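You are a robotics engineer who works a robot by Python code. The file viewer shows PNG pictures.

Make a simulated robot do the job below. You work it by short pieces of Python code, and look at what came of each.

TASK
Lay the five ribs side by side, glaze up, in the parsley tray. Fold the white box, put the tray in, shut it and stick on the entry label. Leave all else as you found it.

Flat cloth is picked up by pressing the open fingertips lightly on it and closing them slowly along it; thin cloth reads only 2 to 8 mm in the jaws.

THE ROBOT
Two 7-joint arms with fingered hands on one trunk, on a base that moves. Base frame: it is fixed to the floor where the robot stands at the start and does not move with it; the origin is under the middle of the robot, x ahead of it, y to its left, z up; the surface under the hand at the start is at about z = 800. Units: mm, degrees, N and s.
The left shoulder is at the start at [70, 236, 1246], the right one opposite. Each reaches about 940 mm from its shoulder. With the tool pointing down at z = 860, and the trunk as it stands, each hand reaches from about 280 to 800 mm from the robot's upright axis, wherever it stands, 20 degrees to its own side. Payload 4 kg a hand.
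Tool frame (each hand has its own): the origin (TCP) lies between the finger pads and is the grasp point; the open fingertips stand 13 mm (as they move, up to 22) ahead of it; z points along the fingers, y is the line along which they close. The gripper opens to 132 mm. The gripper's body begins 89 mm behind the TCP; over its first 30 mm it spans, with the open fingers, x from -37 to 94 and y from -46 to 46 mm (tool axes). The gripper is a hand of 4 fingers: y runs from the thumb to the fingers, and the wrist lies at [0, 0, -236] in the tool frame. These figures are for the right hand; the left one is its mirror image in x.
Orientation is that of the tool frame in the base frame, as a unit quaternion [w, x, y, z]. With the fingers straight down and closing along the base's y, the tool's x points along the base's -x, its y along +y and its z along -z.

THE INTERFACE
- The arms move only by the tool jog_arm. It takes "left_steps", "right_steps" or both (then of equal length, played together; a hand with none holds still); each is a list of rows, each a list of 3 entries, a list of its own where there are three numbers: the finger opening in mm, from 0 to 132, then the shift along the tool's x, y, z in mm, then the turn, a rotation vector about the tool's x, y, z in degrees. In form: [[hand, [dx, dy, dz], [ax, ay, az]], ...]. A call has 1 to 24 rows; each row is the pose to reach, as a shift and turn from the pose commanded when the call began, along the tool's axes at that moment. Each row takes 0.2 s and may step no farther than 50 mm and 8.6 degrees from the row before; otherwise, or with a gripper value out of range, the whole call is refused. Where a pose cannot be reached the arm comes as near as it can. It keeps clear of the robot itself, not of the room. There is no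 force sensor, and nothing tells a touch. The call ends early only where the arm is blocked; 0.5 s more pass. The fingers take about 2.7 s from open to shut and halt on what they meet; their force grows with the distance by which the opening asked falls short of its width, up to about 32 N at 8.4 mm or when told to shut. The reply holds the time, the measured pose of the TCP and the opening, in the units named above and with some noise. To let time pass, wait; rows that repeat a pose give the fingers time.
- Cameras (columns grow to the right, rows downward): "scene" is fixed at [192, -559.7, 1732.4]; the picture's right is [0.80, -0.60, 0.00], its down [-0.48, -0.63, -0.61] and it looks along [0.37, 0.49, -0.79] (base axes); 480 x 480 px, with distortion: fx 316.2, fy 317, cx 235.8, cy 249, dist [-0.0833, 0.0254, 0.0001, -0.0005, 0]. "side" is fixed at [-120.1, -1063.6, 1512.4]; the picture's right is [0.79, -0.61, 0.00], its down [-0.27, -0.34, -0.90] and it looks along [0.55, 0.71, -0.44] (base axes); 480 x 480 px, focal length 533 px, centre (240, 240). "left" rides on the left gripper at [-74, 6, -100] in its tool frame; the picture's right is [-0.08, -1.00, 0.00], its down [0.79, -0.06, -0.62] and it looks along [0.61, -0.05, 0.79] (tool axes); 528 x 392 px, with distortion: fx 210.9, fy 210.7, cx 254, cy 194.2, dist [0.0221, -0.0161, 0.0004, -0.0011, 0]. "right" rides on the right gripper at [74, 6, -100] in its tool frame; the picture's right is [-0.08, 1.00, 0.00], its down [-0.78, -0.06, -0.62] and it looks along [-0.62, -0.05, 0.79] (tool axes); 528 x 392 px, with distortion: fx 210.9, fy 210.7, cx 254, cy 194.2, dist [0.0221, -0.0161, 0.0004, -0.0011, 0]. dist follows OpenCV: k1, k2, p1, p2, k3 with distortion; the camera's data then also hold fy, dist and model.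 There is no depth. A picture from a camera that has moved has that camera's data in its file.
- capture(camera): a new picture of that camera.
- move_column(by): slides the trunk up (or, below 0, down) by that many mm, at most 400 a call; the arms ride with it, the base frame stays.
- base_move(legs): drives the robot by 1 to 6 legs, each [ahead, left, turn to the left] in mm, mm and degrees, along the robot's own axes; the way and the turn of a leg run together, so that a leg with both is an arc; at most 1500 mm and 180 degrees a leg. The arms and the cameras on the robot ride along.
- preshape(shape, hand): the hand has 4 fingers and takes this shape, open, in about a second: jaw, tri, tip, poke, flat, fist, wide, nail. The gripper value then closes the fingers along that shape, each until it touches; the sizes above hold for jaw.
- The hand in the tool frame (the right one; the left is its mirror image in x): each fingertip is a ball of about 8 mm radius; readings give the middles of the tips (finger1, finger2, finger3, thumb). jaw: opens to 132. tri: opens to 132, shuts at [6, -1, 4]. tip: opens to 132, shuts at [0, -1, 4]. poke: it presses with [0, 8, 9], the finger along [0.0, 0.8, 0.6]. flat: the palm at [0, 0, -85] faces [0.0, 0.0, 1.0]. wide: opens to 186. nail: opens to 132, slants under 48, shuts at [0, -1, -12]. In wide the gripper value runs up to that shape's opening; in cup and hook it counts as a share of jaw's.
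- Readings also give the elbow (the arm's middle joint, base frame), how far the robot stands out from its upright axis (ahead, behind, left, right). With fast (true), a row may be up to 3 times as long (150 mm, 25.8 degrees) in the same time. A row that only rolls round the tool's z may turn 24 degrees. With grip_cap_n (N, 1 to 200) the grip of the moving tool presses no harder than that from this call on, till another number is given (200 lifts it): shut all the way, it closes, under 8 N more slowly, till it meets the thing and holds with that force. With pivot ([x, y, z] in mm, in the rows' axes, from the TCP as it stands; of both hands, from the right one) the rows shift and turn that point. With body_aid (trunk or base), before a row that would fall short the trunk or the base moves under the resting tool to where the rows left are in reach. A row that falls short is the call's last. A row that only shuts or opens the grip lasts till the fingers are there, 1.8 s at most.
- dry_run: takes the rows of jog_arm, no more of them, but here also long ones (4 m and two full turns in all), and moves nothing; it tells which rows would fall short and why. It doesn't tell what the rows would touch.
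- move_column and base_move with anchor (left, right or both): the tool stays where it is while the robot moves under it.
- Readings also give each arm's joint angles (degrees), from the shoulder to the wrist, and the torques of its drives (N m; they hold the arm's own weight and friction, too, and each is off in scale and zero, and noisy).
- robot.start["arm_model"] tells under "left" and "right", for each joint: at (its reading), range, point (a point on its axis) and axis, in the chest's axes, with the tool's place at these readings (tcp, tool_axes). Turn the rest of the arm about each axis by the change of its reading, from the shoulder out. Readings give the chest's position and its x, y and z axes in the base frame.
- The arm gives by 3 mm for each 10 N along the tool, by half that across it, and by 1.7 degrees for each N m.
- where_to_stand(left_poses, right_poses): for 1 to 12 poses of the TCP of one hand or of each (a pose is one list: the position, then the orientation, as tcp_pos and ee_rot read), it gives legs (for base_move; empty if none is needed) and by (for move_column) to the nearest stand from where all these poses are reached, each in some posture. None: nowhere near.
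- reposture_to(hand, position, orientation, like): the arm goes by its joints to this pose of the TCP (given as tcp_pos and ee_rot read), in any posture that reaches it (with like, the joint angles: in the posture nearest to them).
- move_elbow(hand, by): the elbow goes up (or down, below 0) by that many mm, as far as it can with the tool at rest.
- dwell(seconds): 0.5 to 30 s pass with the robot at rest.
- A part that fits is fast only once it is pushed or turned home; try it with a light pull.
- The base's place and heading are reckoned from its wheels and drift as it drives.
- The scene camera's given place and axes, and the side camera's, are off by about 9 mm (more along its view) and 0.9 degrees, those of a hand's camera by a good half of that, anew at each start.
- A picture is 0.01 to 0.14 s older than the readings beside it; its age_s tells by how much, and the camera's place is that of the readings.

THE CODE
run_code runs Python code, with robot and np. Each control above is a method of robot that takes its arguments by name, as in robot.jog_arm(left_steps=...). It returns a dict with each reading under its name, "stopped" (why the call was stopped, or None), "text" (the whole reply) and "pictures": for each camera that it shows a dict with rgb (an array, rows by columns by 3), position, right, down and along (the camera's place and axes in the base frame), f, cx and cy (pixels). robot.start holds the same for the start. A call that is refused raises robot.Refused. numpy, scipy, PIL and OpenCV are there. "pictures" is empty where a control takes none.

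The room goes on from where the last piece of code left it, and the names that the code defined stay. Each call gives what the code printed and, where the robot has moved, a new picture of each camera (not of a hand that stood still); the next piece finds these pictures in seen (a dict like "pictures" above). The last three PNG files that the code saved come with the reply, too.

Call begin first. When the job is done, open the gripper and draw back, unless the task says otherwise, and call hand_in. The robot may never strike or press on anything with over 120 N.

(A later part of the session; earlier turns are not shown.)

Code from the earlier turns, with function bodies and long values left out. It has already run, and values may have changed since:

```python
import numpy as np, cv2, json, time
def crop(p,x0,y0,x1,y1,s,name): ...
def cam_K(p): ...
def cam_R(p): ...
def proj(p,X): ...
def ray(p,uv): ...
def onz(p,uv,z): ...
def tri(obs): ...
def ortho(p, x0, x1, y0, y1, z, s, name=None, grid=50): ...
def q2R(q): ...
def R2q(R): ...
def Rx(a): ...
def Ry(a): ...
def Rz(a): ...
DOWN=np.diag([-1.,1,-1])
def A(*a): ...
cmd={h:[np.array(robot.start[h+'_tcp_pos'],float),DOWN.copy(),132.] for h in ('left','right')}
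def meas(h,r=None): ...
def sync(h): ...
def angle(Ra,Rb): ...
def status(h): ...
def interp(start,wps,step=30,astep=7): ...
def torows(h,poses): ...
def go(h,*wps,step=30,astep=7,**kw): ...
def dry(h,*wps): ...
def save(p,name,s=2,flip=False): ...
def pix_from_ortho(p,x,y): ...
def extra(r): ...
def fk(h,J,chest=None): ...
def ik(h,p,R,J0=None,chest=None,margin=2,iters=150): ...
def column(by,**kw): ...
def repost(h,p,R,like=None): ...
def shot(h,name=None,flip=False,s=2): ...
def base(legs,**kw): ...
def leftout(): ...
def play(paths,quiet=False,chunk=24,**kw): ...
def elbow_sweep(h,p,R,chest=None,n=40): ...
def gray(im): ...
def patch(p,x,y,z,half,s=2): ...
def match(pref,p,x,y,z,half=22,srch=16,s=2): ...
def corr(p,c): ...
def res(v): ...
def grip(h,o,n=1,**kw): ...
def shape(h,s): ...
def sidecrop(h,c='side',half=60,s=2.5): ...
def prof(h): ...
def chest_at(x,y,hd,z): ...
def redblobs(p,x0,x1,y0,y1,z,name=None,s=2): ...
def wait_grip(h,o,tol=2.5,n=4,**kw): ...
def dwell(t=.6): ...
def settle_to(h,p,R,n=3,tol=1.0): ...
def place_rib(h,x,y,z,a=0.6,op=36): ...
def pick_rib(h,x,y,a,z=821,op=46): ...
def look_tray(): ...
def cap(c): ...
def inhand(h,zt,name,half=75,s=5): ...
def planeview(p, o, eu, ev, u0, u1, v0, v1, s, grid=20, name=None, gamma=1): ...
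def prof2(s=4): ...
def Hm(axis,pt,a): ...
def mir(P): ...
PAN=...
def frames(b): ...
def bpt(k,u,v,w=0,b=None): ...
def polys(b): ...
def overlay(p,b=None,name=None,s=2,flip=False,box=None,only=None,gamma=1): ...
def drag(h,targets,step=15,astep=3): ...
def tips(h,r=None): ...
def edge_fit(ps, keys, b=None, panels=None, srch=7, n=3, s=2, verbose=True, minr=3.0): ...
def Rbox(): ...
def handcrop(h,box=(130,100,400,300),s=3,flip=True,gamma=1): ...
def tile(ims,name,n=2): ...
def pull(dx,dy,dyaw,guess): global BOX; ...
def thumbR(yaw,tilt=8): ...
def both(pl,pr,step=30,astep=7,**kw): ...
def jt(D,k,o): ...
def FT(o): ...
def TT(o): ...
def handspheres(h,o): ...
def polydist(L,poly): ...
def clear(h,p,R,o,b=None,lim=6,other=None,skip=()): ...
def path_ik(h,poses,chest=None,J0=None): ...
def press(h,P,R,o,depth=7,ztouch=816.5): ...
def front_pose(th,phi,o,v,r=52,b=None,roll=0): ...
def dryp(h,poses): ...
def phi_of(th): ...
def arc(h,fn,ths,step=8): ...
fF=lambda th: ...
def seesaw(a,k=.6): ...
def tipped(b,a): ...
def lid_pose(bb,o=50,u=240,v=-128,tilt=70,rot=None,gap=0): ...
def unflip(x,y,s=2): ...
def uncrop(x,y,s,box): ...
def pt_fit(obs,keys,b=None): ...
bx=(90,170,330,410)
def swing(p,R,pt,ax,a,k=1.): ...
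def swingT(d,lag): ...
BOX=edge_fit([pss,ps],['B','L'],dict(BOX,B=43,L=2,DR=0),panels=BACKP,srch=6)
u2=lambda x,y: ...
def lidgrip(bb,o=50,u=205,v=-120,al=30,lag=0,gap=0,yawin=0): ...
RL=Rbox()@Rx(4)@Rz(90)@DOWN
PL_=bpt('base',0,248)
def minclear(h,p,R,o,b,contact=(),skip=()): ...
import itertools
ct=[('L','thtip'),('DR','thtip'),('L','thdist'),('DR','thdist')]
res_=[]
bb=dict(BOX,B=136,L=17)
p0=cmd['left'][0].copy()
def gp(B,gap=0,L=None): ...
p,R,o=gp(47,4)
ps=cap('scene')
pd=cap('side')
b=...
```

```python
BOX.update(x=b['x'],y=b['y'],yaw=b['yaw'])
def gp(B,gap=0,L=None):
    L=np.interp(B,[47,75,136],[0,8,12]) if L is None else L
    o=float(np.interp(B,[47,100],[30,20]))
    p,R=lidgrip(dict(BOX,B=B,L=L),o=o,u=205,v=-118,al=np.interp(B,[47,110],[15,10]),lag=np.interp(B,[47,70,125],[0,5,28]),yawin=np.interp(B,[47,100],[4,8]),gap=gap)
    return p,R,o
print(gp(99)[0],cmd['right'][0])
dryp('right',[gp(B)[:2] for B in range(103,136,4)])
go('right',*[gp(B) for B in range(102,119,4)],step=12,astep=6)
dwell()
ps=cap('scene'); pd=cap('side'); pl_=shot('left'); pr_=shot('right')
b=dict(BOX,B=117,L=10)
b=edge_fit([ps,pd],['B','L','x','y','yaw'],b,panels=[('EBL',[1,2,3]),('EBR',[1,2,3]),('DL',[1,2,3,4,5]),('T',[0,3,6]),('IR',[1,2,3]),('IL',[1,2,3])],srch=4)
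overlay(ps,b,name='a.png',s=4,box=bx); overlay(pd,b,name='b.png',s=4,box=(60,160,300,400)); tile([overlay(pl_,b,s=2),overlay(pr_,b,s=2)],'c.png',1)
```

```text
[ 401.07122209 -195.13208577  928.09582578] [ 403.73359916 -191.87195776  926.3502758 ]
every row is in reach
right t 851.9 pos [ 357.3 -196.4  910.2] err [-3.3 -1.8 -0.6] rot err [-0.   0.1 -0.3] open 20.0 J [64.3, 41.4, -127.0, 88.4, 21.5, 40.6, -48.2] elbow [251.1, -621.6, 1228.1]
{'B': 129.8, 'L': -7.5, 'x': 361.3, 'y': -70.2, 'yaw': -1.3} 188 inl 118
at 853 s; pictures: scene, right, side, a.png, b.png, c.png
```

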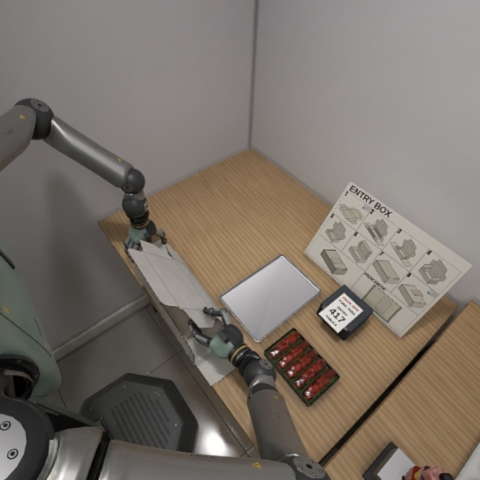

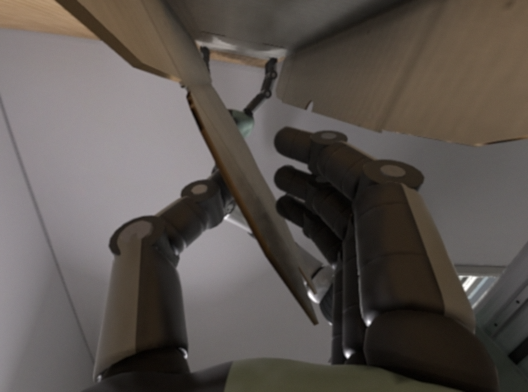

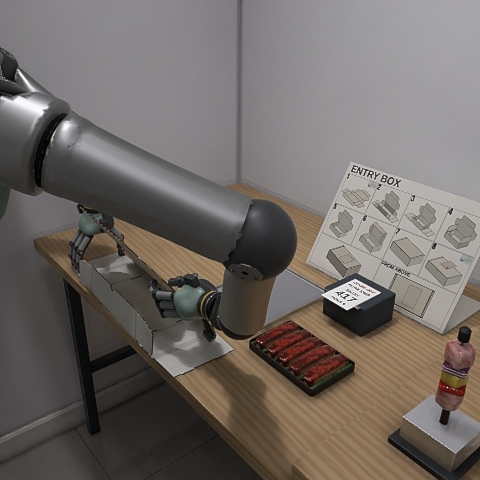

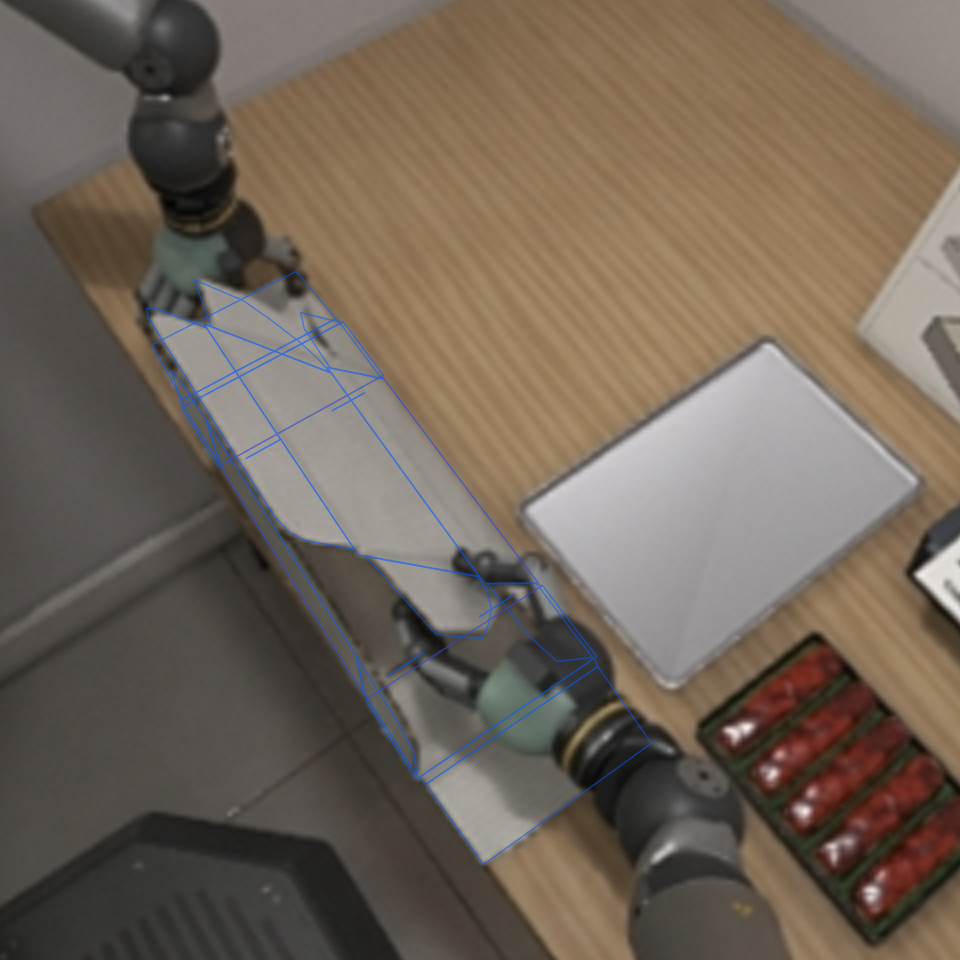

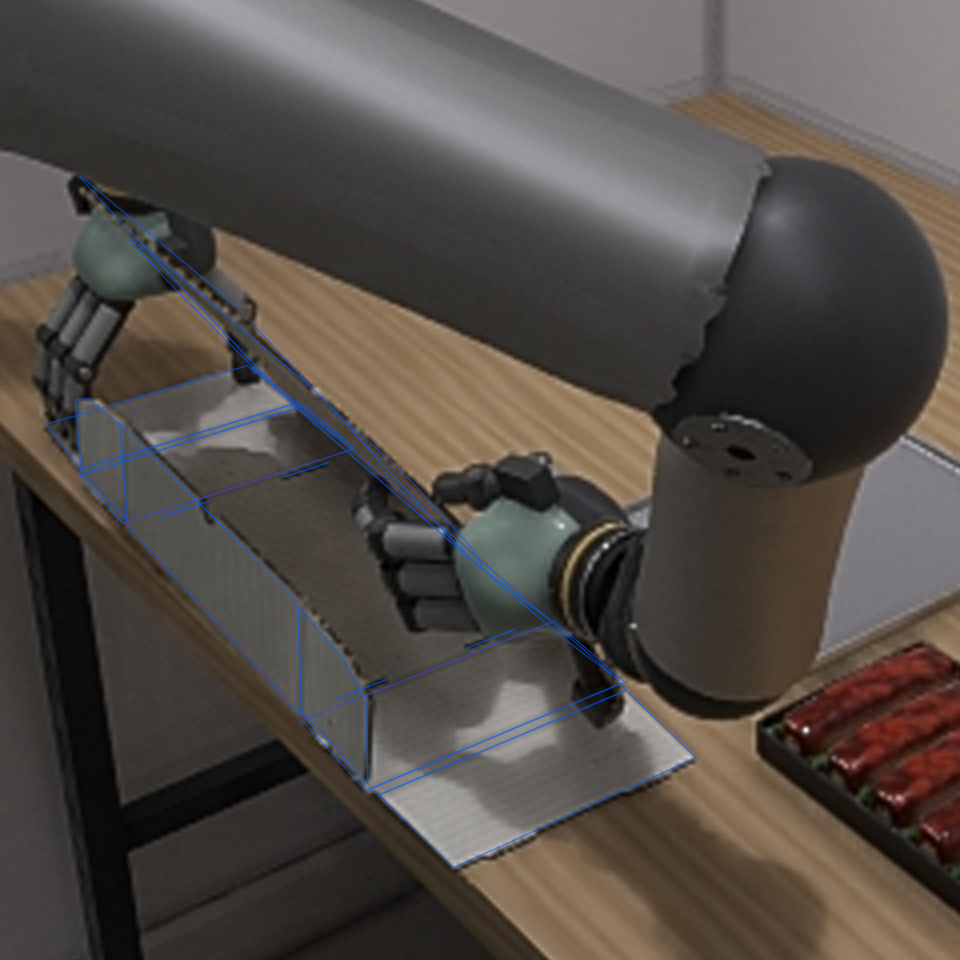

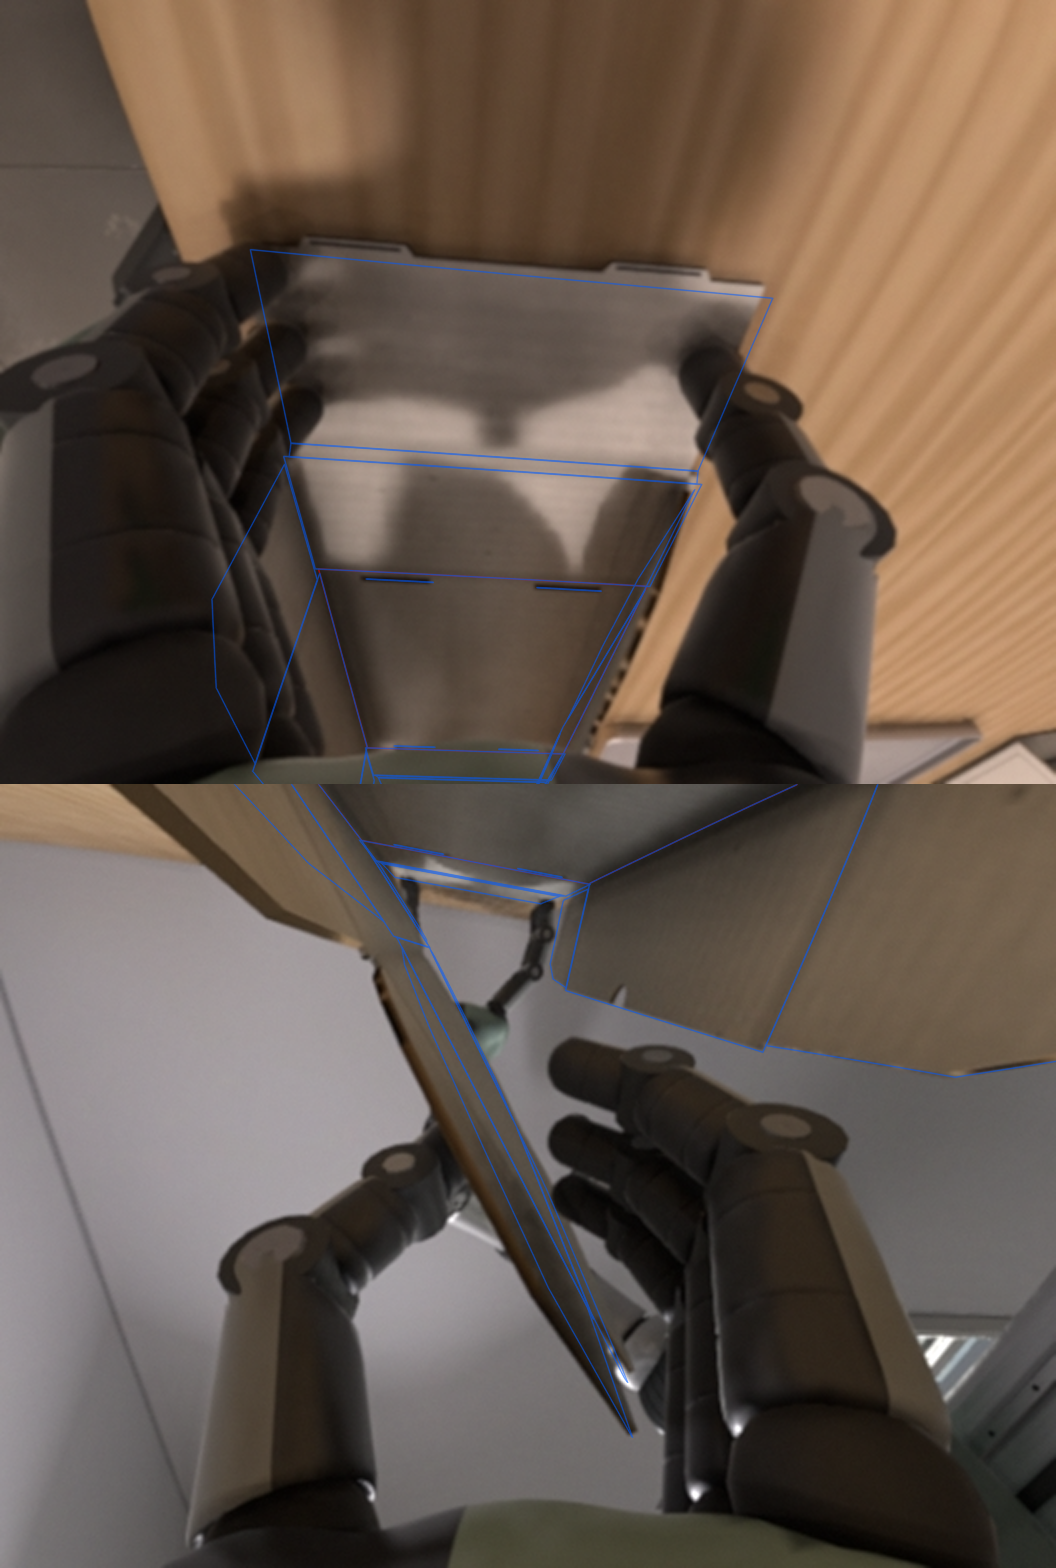

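```python
BOX.update(x=360.3,y=-69.5,yaw=-1.0)
obs=[(pr_,'EBR',146,-172,u2(268,915-784)),(pr_,'B',153.5,-120.5,u2(362,946-784))]
b=pt_fit(obs,['B'],dict(BOX,B=120,L=5))
obs=[(pr_,'DR',280,-178,u2(634,1434-784))]
b=pt_fit(obs,['L'],b)
overlay(ps,b,name='a.png',s=4,box=bx); tile([overlay(pl_,b,s=2),overlay(pr_,b,s=2)],'c.png',1)
```

```text
{'B': 122.9} res 7.8
{'L': 3.8} res 0.2
at 853 s; pictures: a.png, c.png
```

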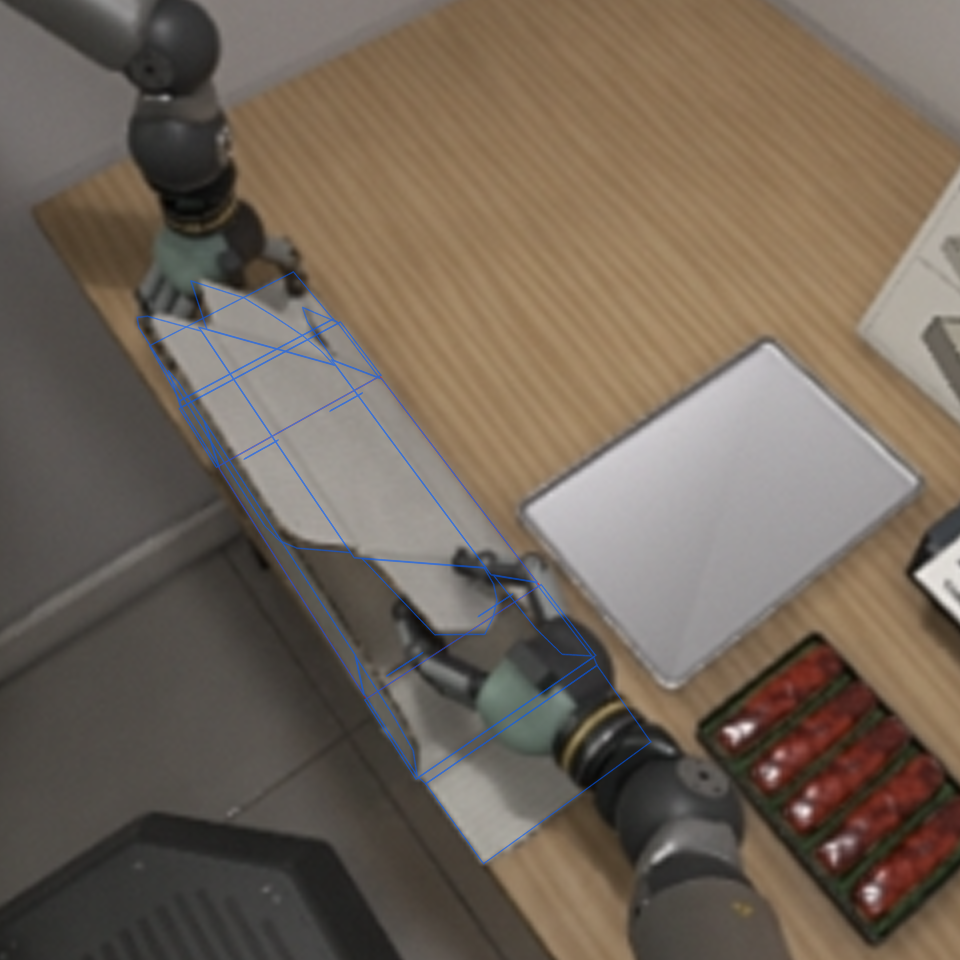

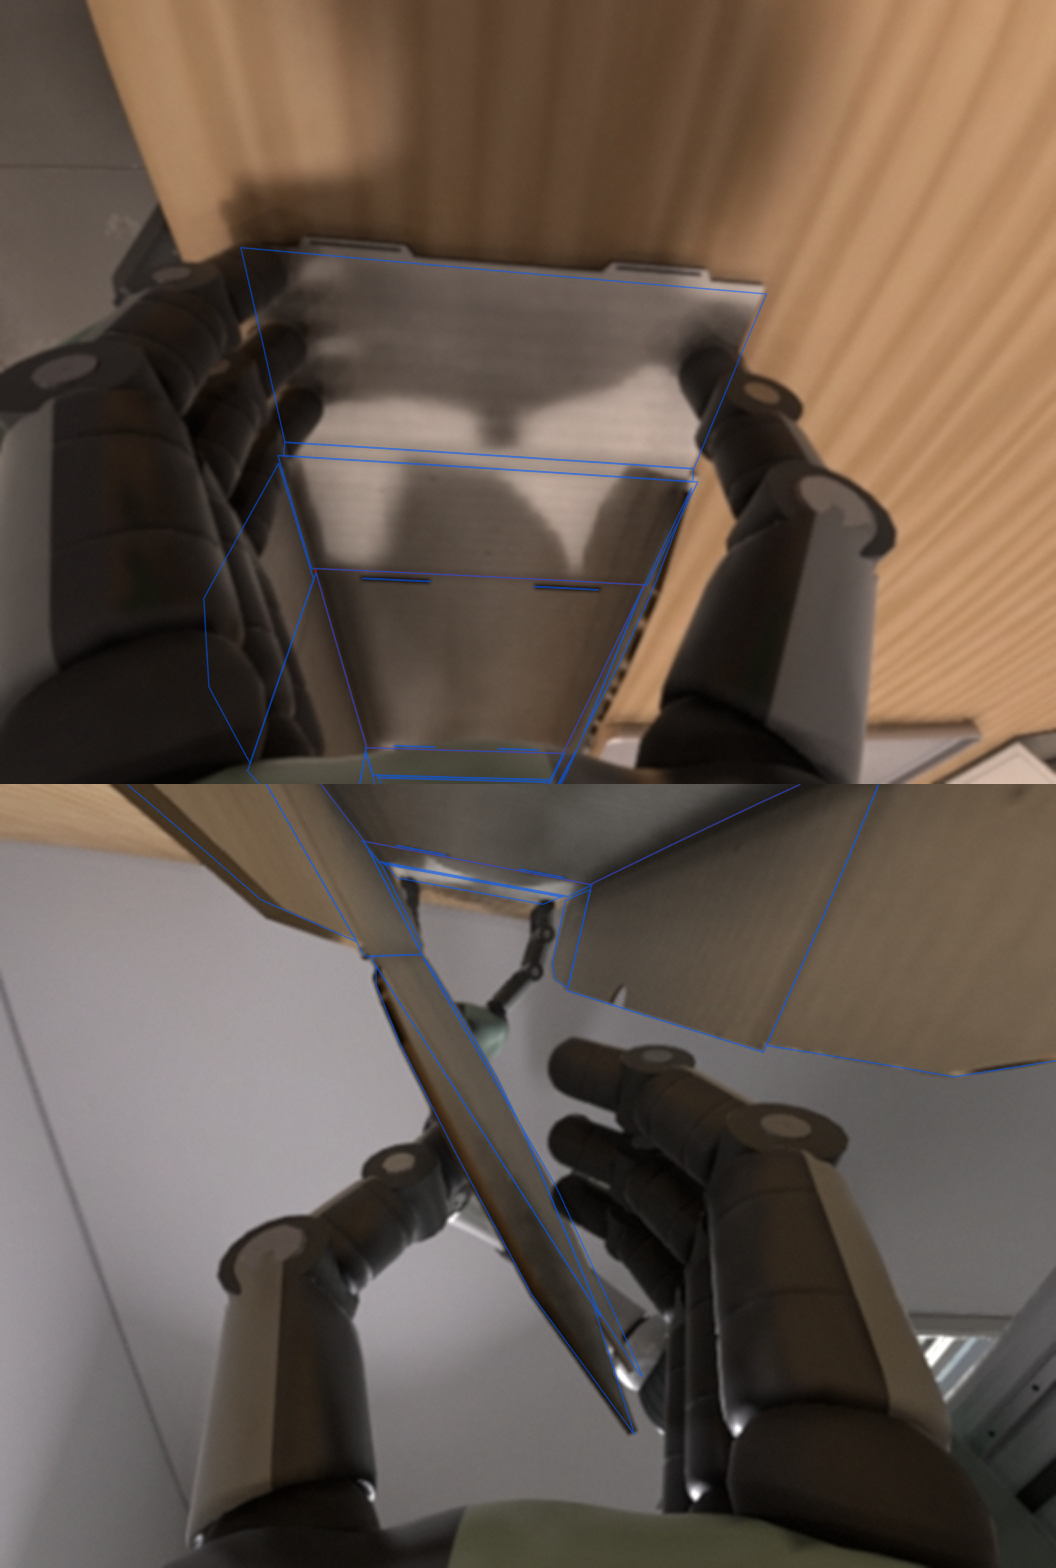

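```python
go('right',gp(121),gp(123),step=8,astep=6); dwell()
go('right',*[gp(B) for B in range(119,78,-4)],step=12,astep=6)
dwell()
ps=cap('scene'); pd=cap('side'); pl_=shot('left'); pr_=shot('right')
b=dict(BOX,B=90,L=0)
b=edge_fit([ps,pd,pl_],['B','x','y','yaw'],b,panels=[('EBL',[1,2,3]),('EBR',[1,2,3]),('IR',[1,2,3]),('IL',[1,2,3])],srch=4)
overlay(ps,b,name='a.png',s=4,box=bx); overlay(pd,b,name='b.png',s=4,box=(60,160,300,400)); tile([overlay(pl_,b,s=2),overlay(pr_,b,s=2)],'c.png',1)
```

```text
right t 853.4 pos [ 346.7 -193.6  903.6] err [-4.   0.4 -0.4] rot err [-0.1 -0.3 -0.3] open 20.6 J [62.6, 42.6, -125.1, 90.2, 19.2, 38.9, -54.3] elbow [241.0, -628.5, 1220.2]
right t 856.7 pos [ 441.4 -195.2  932.2] err [-3.  -0.1  1.1] rot err [-0.  -0.1  0.1] open 23.6 J [62.7, 36.8, -112.3, 73.6, 7.3, 53.9, -22.8] elbow [266.0, -595.5, 1215.9]
{'B': 85.7, 'x': 359.3, 'y': -68.4, 'yaw': -0.9} 166 inl 100
at 857 s; pictures: scene, right, side, a.png, b.png, c.png
```

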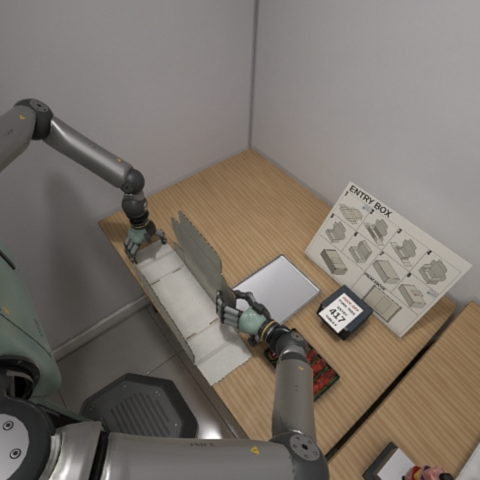

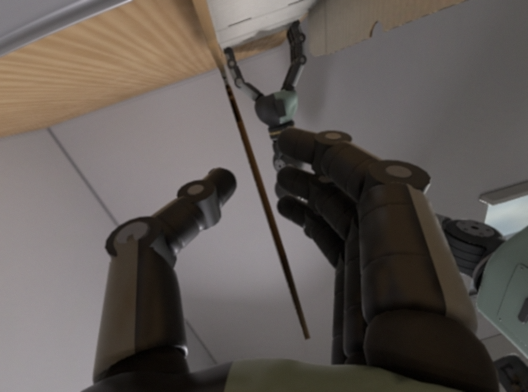

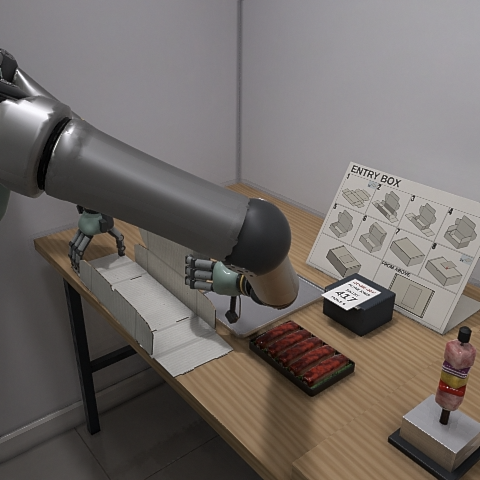

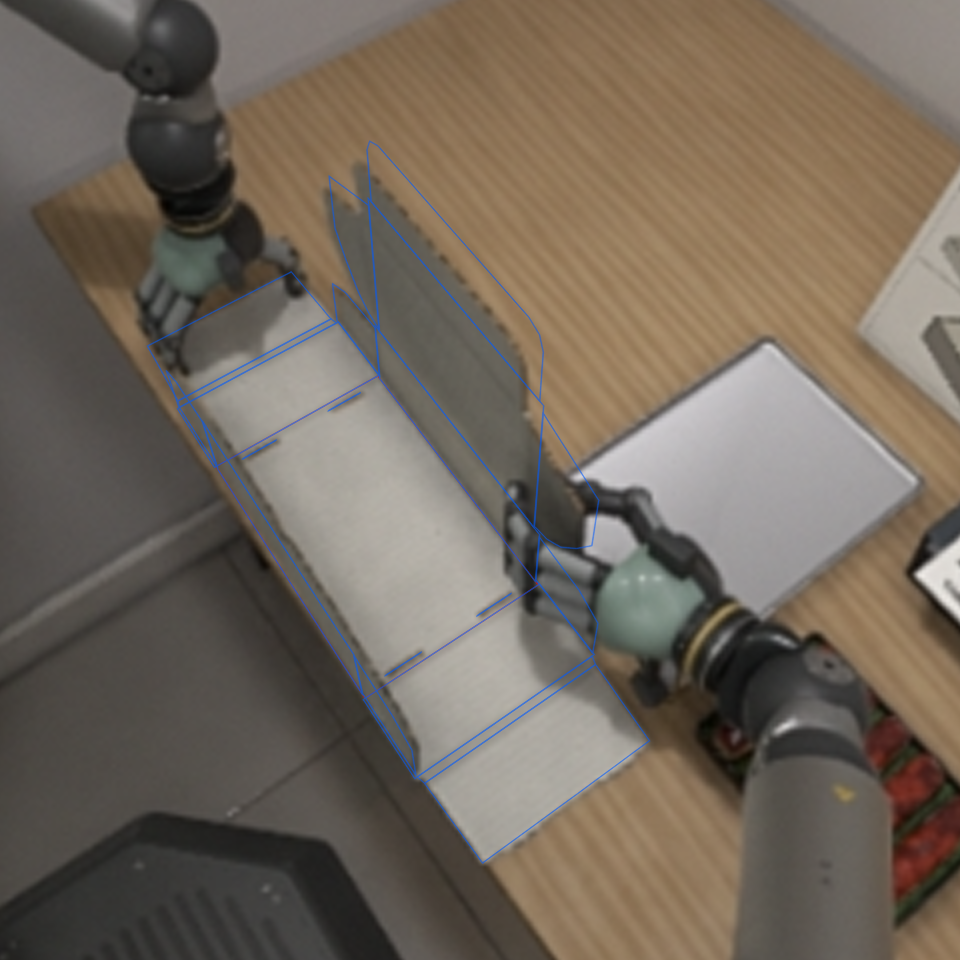

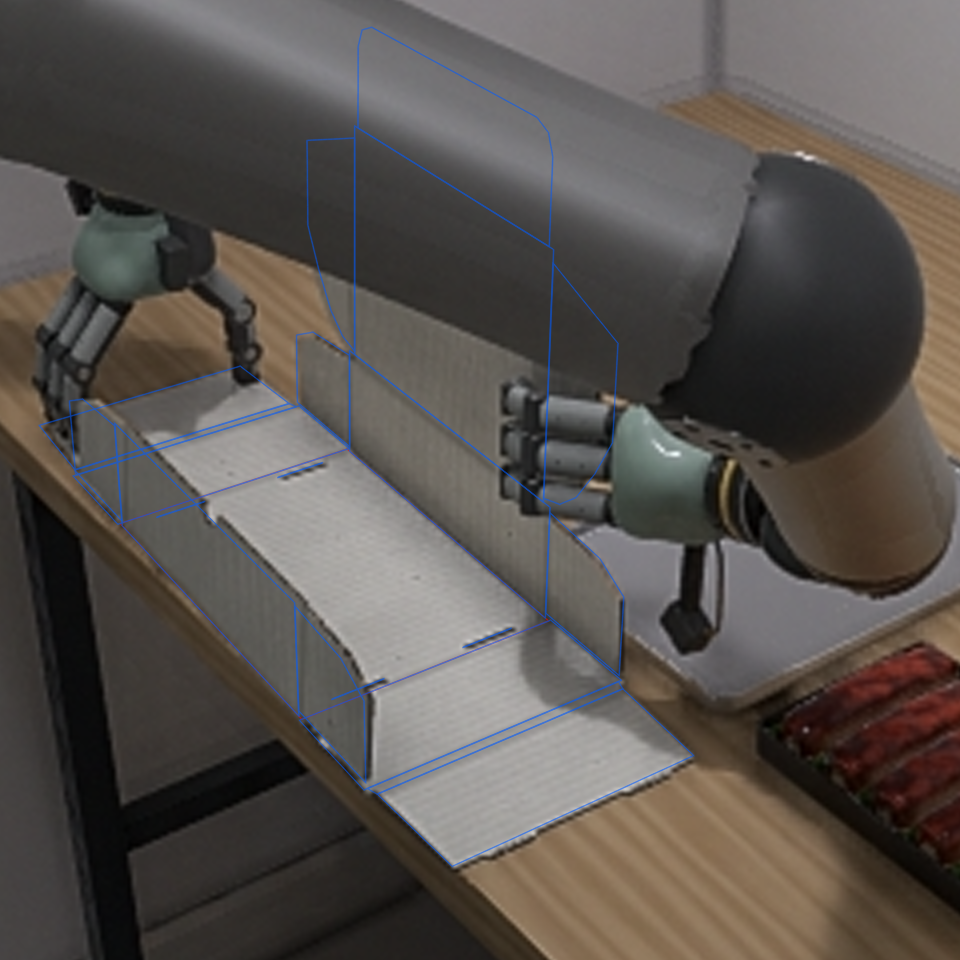

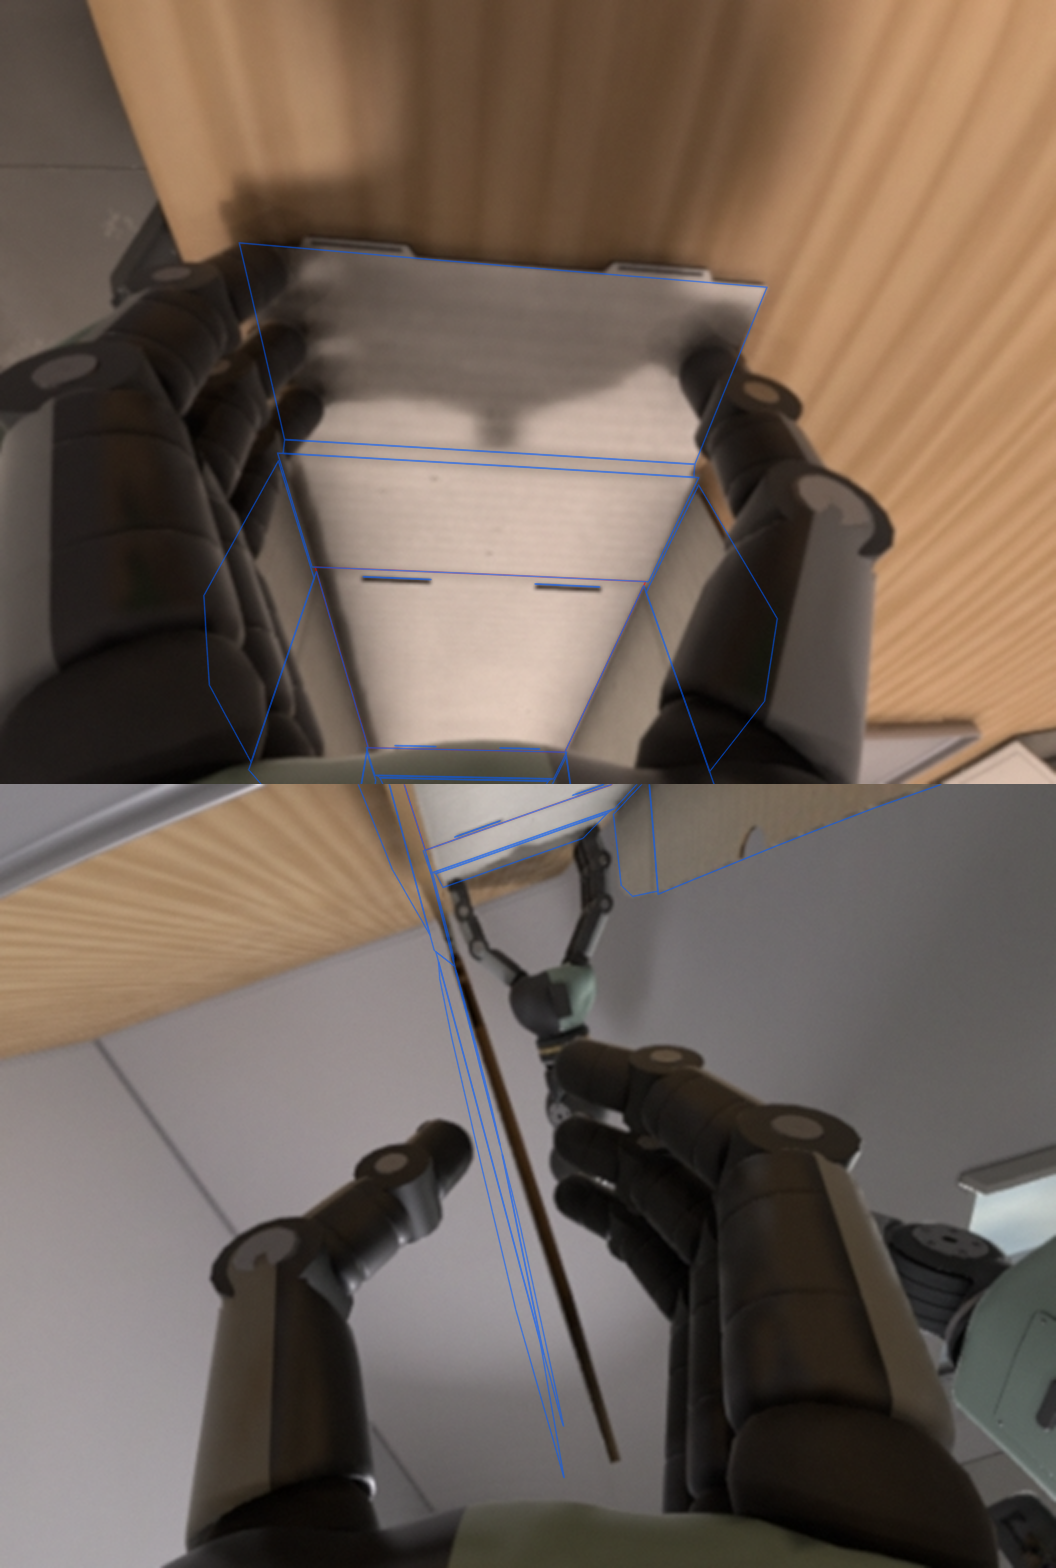

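```python
BOX.update(x=360,y=-68.8,yaw=-0.9,B=88.5,L=1.5,F=92)
p,R,o=cmd['right']
go('right',(p+A(-5,0,0),R,50),quiet=True); wait_grip('right',50)
go('right',(p+A(-5,0,0)-R[:,2]*90,R,50),(p+A(-5,0,60)-R[:,2]*100,R,50))
def panel_d(h,p,R,o,k,b):
    N,C,r=handspheres(h,o); T=frames(b)[k]; L=(C@R.T+p-T[:3,3])@T[:3,:3]; d=polydist(L,PAN[k][3])-r-1; i=d.argmin(); return d[i],N[i],L[i]
def touch(h,R,o,k,b,u,v,ref,side=-1,gap=0):
    # brings the hand along the panel's normal until it touches; ref (tool frame) lies over (u,v)
    T=frames(b)[k]; w=70.
    for i in range(30):
        p=(T@A(u,v,side*w,1))[:3]-R@ref; d,n,L=panel_d(h,p,R,o,k,b)
        if abs(d-gap)<.05: break
        w-=(d-gap)
    return p,n,L
def earpose(h,k,th,gap=0,r=56,hz=38,yaw=None,tilt=None):
    sv=1 if k[2]=='L' else -1; su=1 if k[1]=='B' else -1
    bb=dict(BOX); bb[k]=th
    if yaw is None: yaw=np.interp(th,[0,128],[160,75]) if su>0 else np.interp(th,[0,128],[20,105])
    if tilt is None: tilt=32 if su>0 else 18
    R=Rbox()@Rx(-sv*tilt)@Rz(yaw if sv<0 else 180-yaw)@DOWN
    ref=FT(0)+A(-23 if h=='right' else 23,0,0)
    p,n,L=touch(h,R,0,k,bb,su*(79.5+hz),sv*(120.5+r),ref,gap=gap); return p,R,n,L,bb
for k in ('EBR','EFR'):
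    for th in (0,20,45,70,90,110,127):
        p,R,n,L,bb=earpose('right',k,th)
        if k=='EFR': bb['EBR']=88
        J,e,_=ik('right',p,R)
        print(k,th,p.round(),n,L.round(),minclear('right',p,R,0,bb,skip=(k,)),round(e,2),J.round())
```

```text
right t 860.2 pos [ 450.4 -293.5 1011.3] err [-2.5 -1.1  1.4] rot err [-0.1 -0.2  0.1] open 49.4 J [72.5, 51.1, -113.4, 82.3, 2.0, 60.9, -22.3] elbow [231.9, -666.0, 1276.7]
EBR 0 [ 479. -248.  846.] f3dist [ 123. -196.  -10.] (23.2, 'table', 'f1tip') 0.0 [  90.   23. -145.   84.   -5.   18.  -89.]
EBR 20 [ 455. -254.  843.] f3dist [ 124. -196.  -10.] (18.8, 'table', 'f1tip') 0.0 [  90.   25. -145.   89.   -5.   14.  -77.]
EBR 45 [ 428. -249.  840.] f3tip [ 117. -177.  -10.] (12.2, 'PR', 'f1tip') 0.0 [  89.   27. -143.   93.   -7.   10.  -63.]
EBR 70 [ 408. -236.  837.] f3tip [ 117. -176.  -10.] (8.9, 'SR', 'f1tip') 0.0 [  86.   30. -138.   96.  -12.    6.  -49.]
EBR 90 [ 397. -221.  835.] f3tip [ 117. -176.  -10.] (7.5, 'SR', 'f1tip') 0.0 [  84.   30. -134.   98.  -15.    3.  -36.]
EBR 110 [ 392. -203.  834.] f3tip [ 117. -177.  -10.] (7.1, 'SR', 'f1tip') 0.0 [  81.   30. -129.   97.  -18.    1.  -24.]
EBR 127 [ 393. -188.  833.] f3tip [ 117. -177.  -10.] (3.4, 'DR', 'palm') 0.0 [  79.   29. -126.   96.  -21.   -0.  -13.]
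EFR 0 [ 251. -263.  840.] f3tip [-117. -176.  -10.] (29.2, 'SR', 'thtip') 0.0 [  74.   40. -122.  122.  -39.  -27.   48.]
EFR 20 [ 275. -267.  839.] f3tip [-117. -176.  -10.] (20.6, 'IR', 'thtip') 0.0 [  77.   39. -123.  119.  -37.  -22.   34.]
EFR 45 [ 305. -260.  837.] f3tip [-117. -176.  -10.] (18.0, 'PR', 'f1tip') 0.0 [  80.   36. -126.  114.  -36.  -18.   18.]
EFR 70 [ 329. -243.  836.] f3tip [-118. -176.  -10.] (15.2, 'SR', 'f1tip') 0.0 [  83.   31. -128.  110.  -34.  -14.    4.]
EFR 90 [ 342. -224.  836.] f3tip [-117. -176.  -10.] (14.0, 'SR', 'f1tip') 0.0 [  84.   26. -130.  107.  -32.  -12.   -6.]
EFR 110 [ 348. -203.  837.] f3dist [-131. -161.  -11.] (-1.0, 'EBR', 'thtip') 0.0 [  86.   21. -131.  105.  -31.  -10.  -15.]
EFR 127 [ 349. -186.  838.] f3dist [-130. -160.  -11.] (-5.8, 'EBR', 'thmid') 0.0 [  87.   17. -133.  104.  -29.  -10.  -24.]
at 860 s; pictures: scene, right, side
```

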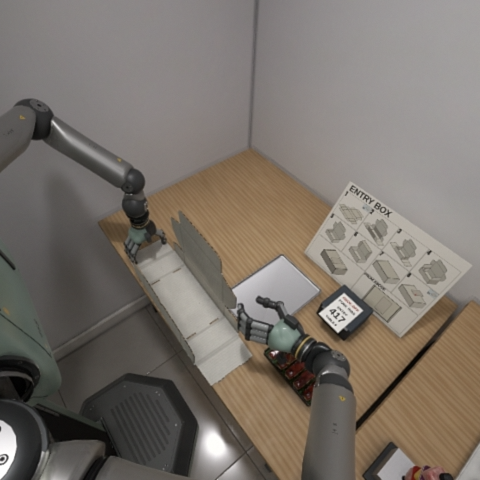

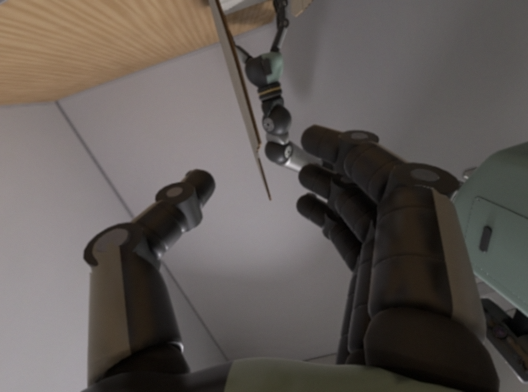

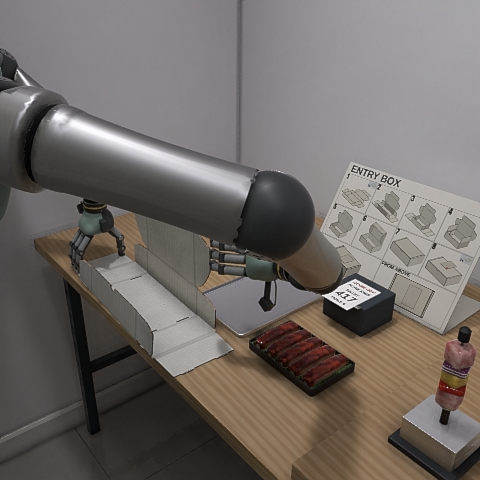

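```python
def earpose(h,k,th,gap=0,r=54,hz=46):
    sv=1 if k[2]=='L' else -1; su=1 if k[1]=='B' else -1
    bb=dict(BOX); bb[k]=th
    yaw=np.interp(th,[0,128],[155,80]) if su>0 else np.interp(th,[0,128],[20,100])
    tilt=32 if su>0 else 18
    lean=np.interp(th,[0,70,128],[8,0,-7]) if su>0 else 0
    R=Rbox()@Ry(lean)@Rx(-sv*tilt)@Rz(yaw if sv<0 else 180-yaw)@DOWN
    ref=FT(0)+A(-23 if h=='right' else 23,0,0)
    p,n,L=touch(h,R,0,k,bb,su*(79.5+hz),sv*(120.5+r),ref,gap=gap); return p,R,n,L,bb
k='EBR'
for th in (0,20,45,70,90,110,127):
    p,R,n,L,bb=earpose('right',k,th); print(k,th,p.round(),n,L.round(),minclear('right',p,R,0,bb,skip=(k,)),clear('right',p,R,0,bb,lim=10,skip=(k,)))
p0,R0=earpose('right',k,0,gap=10)[:2]
up=p0+A(0,-50,70)
dryp('right',[(up,R0),(p0,R0)]+[earpose('right',k,t)[:2] for t in range(0,128,15)])
```

```text
EBR 0 [ 480. -248.  849.] f3dist [ 132. -193.  -11.] (23.6, 'table', 'f1tip') {}
EBR 20 [ 456. -253.  848.] f3dist [ 133. -194.  -11.] (22.0, 'table', 'f1tip') {}
EBR 45 [ 430. -248.  847.] f3tip [ 125. -175.  -10.] (18.3, 'SR', 'f1tip') {}
EBR 70 [ 410. -235.  845.] f3tip [ 125. -175.  -10.] (12.9, 'DR', 'palm') {}
EBR 90 [ 400. -220.  844.] f3tip [ 125. -174.  -10.] (8.1, 'DR', 'thmid') {'DR': ('thmid', 8.1)}
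EBR 110 [ 396. -203.  843.] f3tip [ 125. -175.  -10.] (4.1, 'DR', 'thmid') {'DR': ('thmid', 4.1)}
EBR 127 [ 398. -189.  842.] f3tip [ 126. -174.  -10.] (1.3, 'DR', 'thprox') {'DR': ('thprox', 1.3)}
every row is in reach
at 860 s; pictures: scene, side
```

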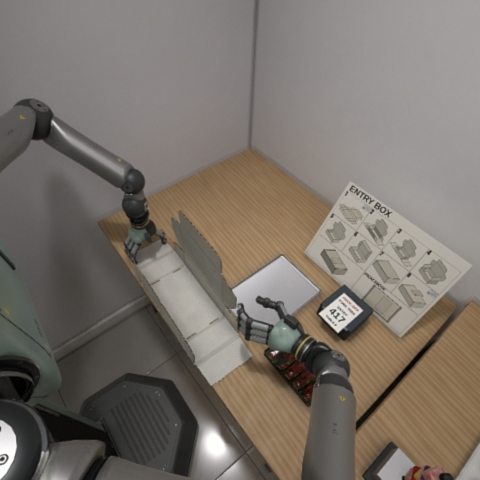

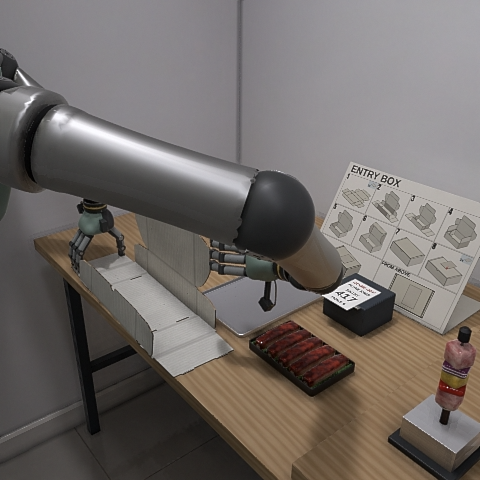

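```python
def earpose(h,k,th,gap=0,r=57,hz=44):
    sv=1 if k[2]=='L' else -1; su=1 if k[1]=='B' else -1
    bb=dict(BOX); bb[k]=th
    yaw=np.interp(th,[0,128],[155,80]) if su>0 else np.interp(th,[0,128],[20,100])
    tilt=32 if su>0 else 18
    lean=np.interp(th,[0,70,128],[8,-2,-11]) if su>0 else 0
    R=Rbox()@Ry(lean)@Rx(-sv*tilt)@Rz(yaw if sv<0 else 180-yaw)@DOWN
    ref=FT(0)+A(-23 if h=='right' else 23,0,0)
    p,n,L=touch(h,R,0,k,bb,su*(79.5+hz),sv*(120.5+r),ref,gap=gap); return p,R,n,L,bb
p,R,n,L,bb=earpose('right',k,127); print(minclear('right',p,R,0,bb,skip=(k,)),n,L)
p0,R0=earpose('right',k,0,gap=10)[:2]
go('right',(p0+A(10,-70,100),R0,0),quiet=True); wait_grip('right',0,tol=4)
go('right',(p0+A(0,-20,20),R0,0),(p0,R0,0),step=15)
go('right',*[earpose('right',k,t)[:2] for t in list(range(0,126,10))+[125]],step=12); dwell()
ps=cap('scene'); pr_=shot('right')
bb=dict(BOX,EBR=125)
overlay(ps,bb,name='a.png',s=4,box=bx); overlay(pr_,bb,name='b.png',s=2,flip=True)
```

```text
(2.7, 'DR', 'thmid') f3tip [ 123.5 -177.5  -10. ]
right t 865.9 pos [ 486.7 -252.7  848.5] err [-2.9 -1.4  1.7] rot err [ 0.  -0.2 -0.3] open 0.0 J [80.4, 27.1, -123.1, 74.2, -29.2, 26.0, -95.8] elbow [323.1, -547.7, 1292.2]
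right t 869.9 pos [ 393.8 -190.6  841.8] err [-1.5 -1.5  0.8] rot err [-0.  -0.2  0.1] open 0.0 J [65.5, 37.3, -108.4, 103.2, -26.4, -16.4, -34.6] elbow [272.6, -601.5, 1232.3]
at 871 s; pictures: scene, right, side, a.png, b.png
```

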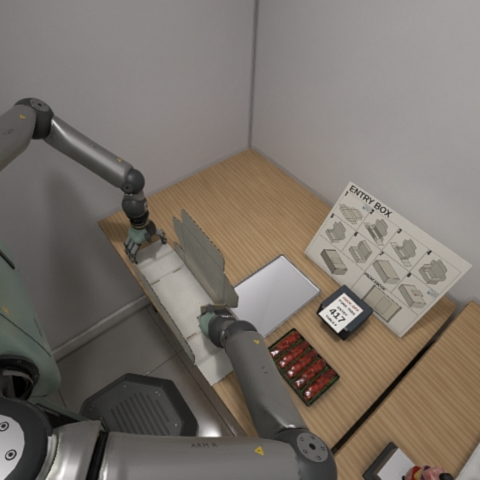

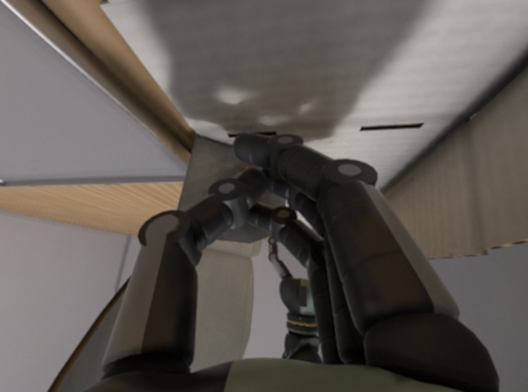

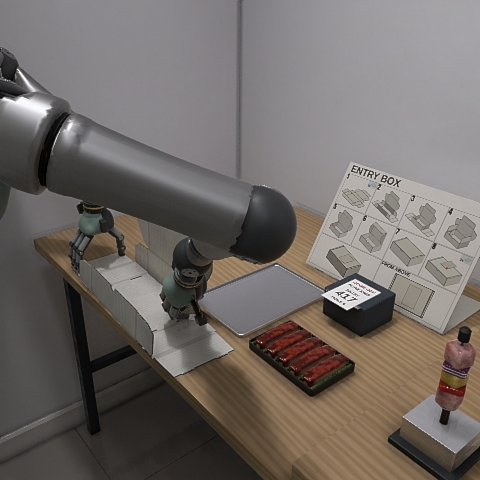

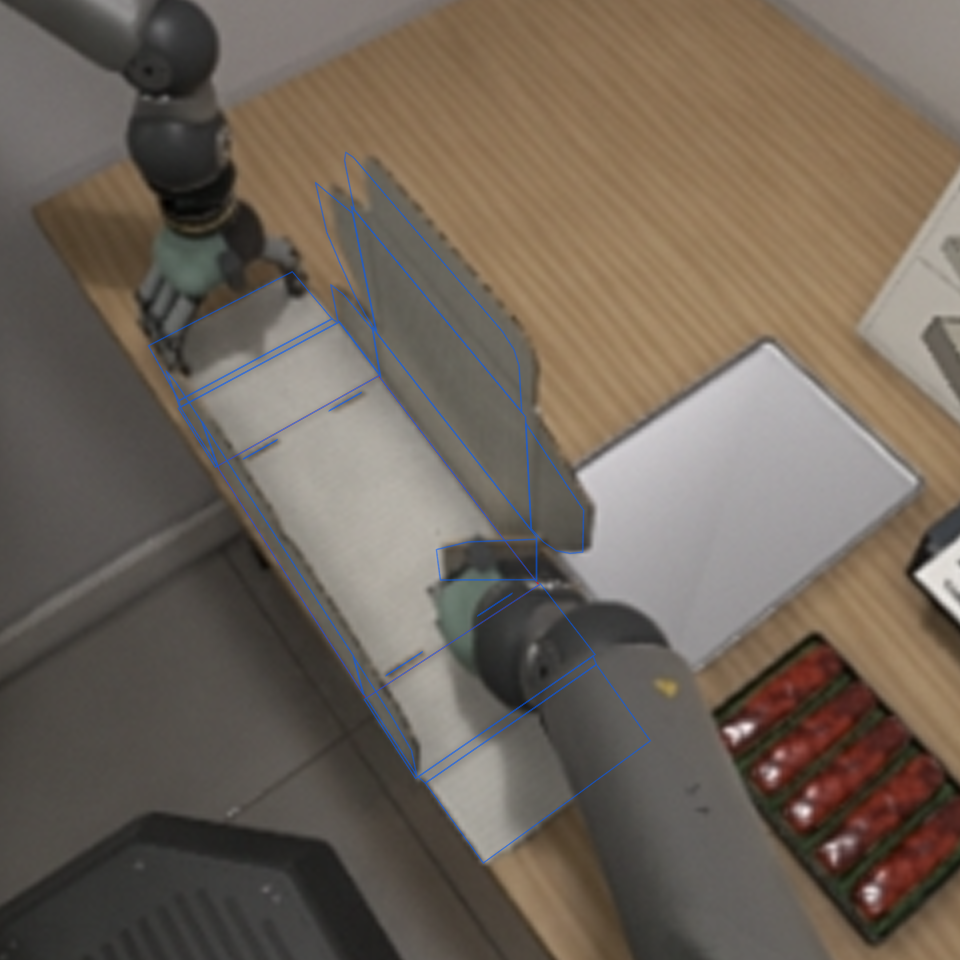

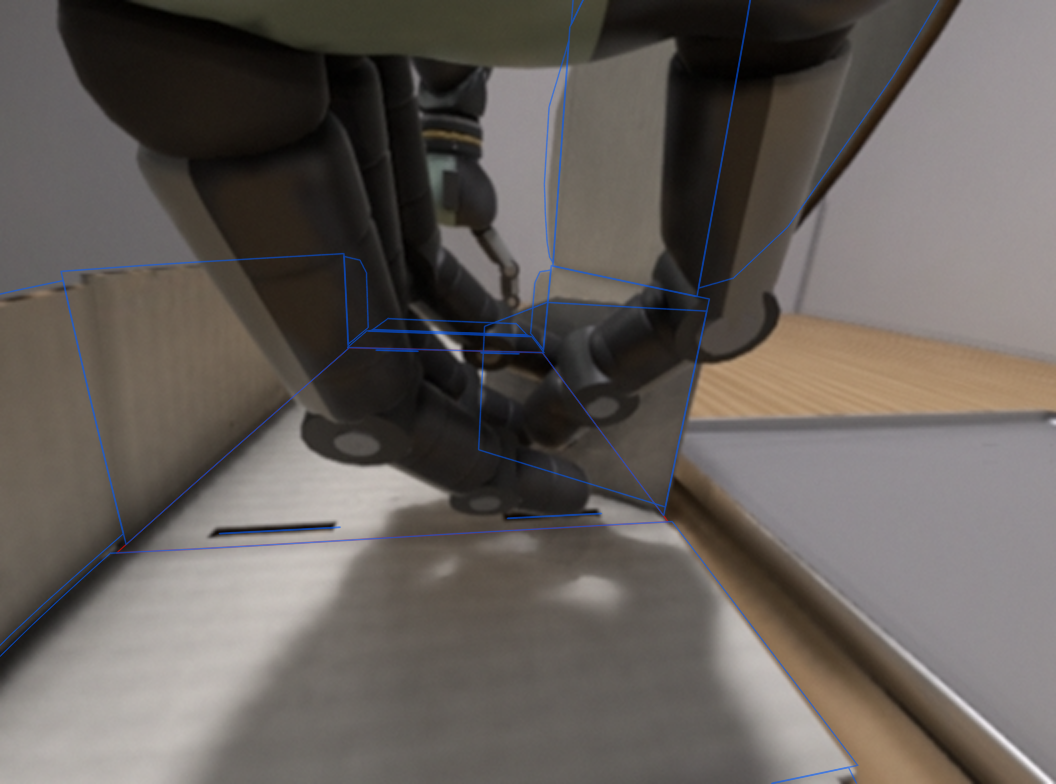

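```python
go('right',*[earpose('right',k,t,gap=g)[:2] for t,g in ((110,0),(95,0),(85,3),(80,12))],step=12,quiet=True)
p,R,_=cmd['right']
k='EFR'
p0,R0=earpose('right',k,0,gap=10)[:2]
dryp('right',[(p+A(-10,-40,70),R),(p0+A(0,-10,70),R0),(p0,R0)]+[earpose('right',k,t)[:2] for t in range(0,128,15)])
go('right',(p+A(-10,-40,70),R,0),(p0+A(0,-10,70),R0,0)); dwell()
ps=cap('scene'); pd=cap('side'); pr_=shot('right')
b=edge_fit([ps,pd,pr_],['EBR','B'],dict(BOX,EBR=88),panels=[('EBR',[1,2,3]),('EBL',[1,2,3])],srch=5)
overlay(ps,b,name='a.png',s=4,box=bx); overlay(pr_,b,name='b.png',s=2,flip=True);overlay(pd,b,name='c.png',s=4,box=(60,160,300,400))
```

```text
every row is in reach
right t 878.6 pos [ 239.6 -274.   917. ] err [-1.5 -0.4  0.3] rot err [-0.2 -0.2 -0.1] open 0.0 J [74.6, 46.9, -108.9, 134.6, -55.1, -26.4, 57.5] elbow [258.4, -647.2, 1285.8]
{'EBR': 92.9, 'B': 80.9} 43 inl 25
at 879 s; pictures: scene, right, side, a.png, b.png, c.png
```

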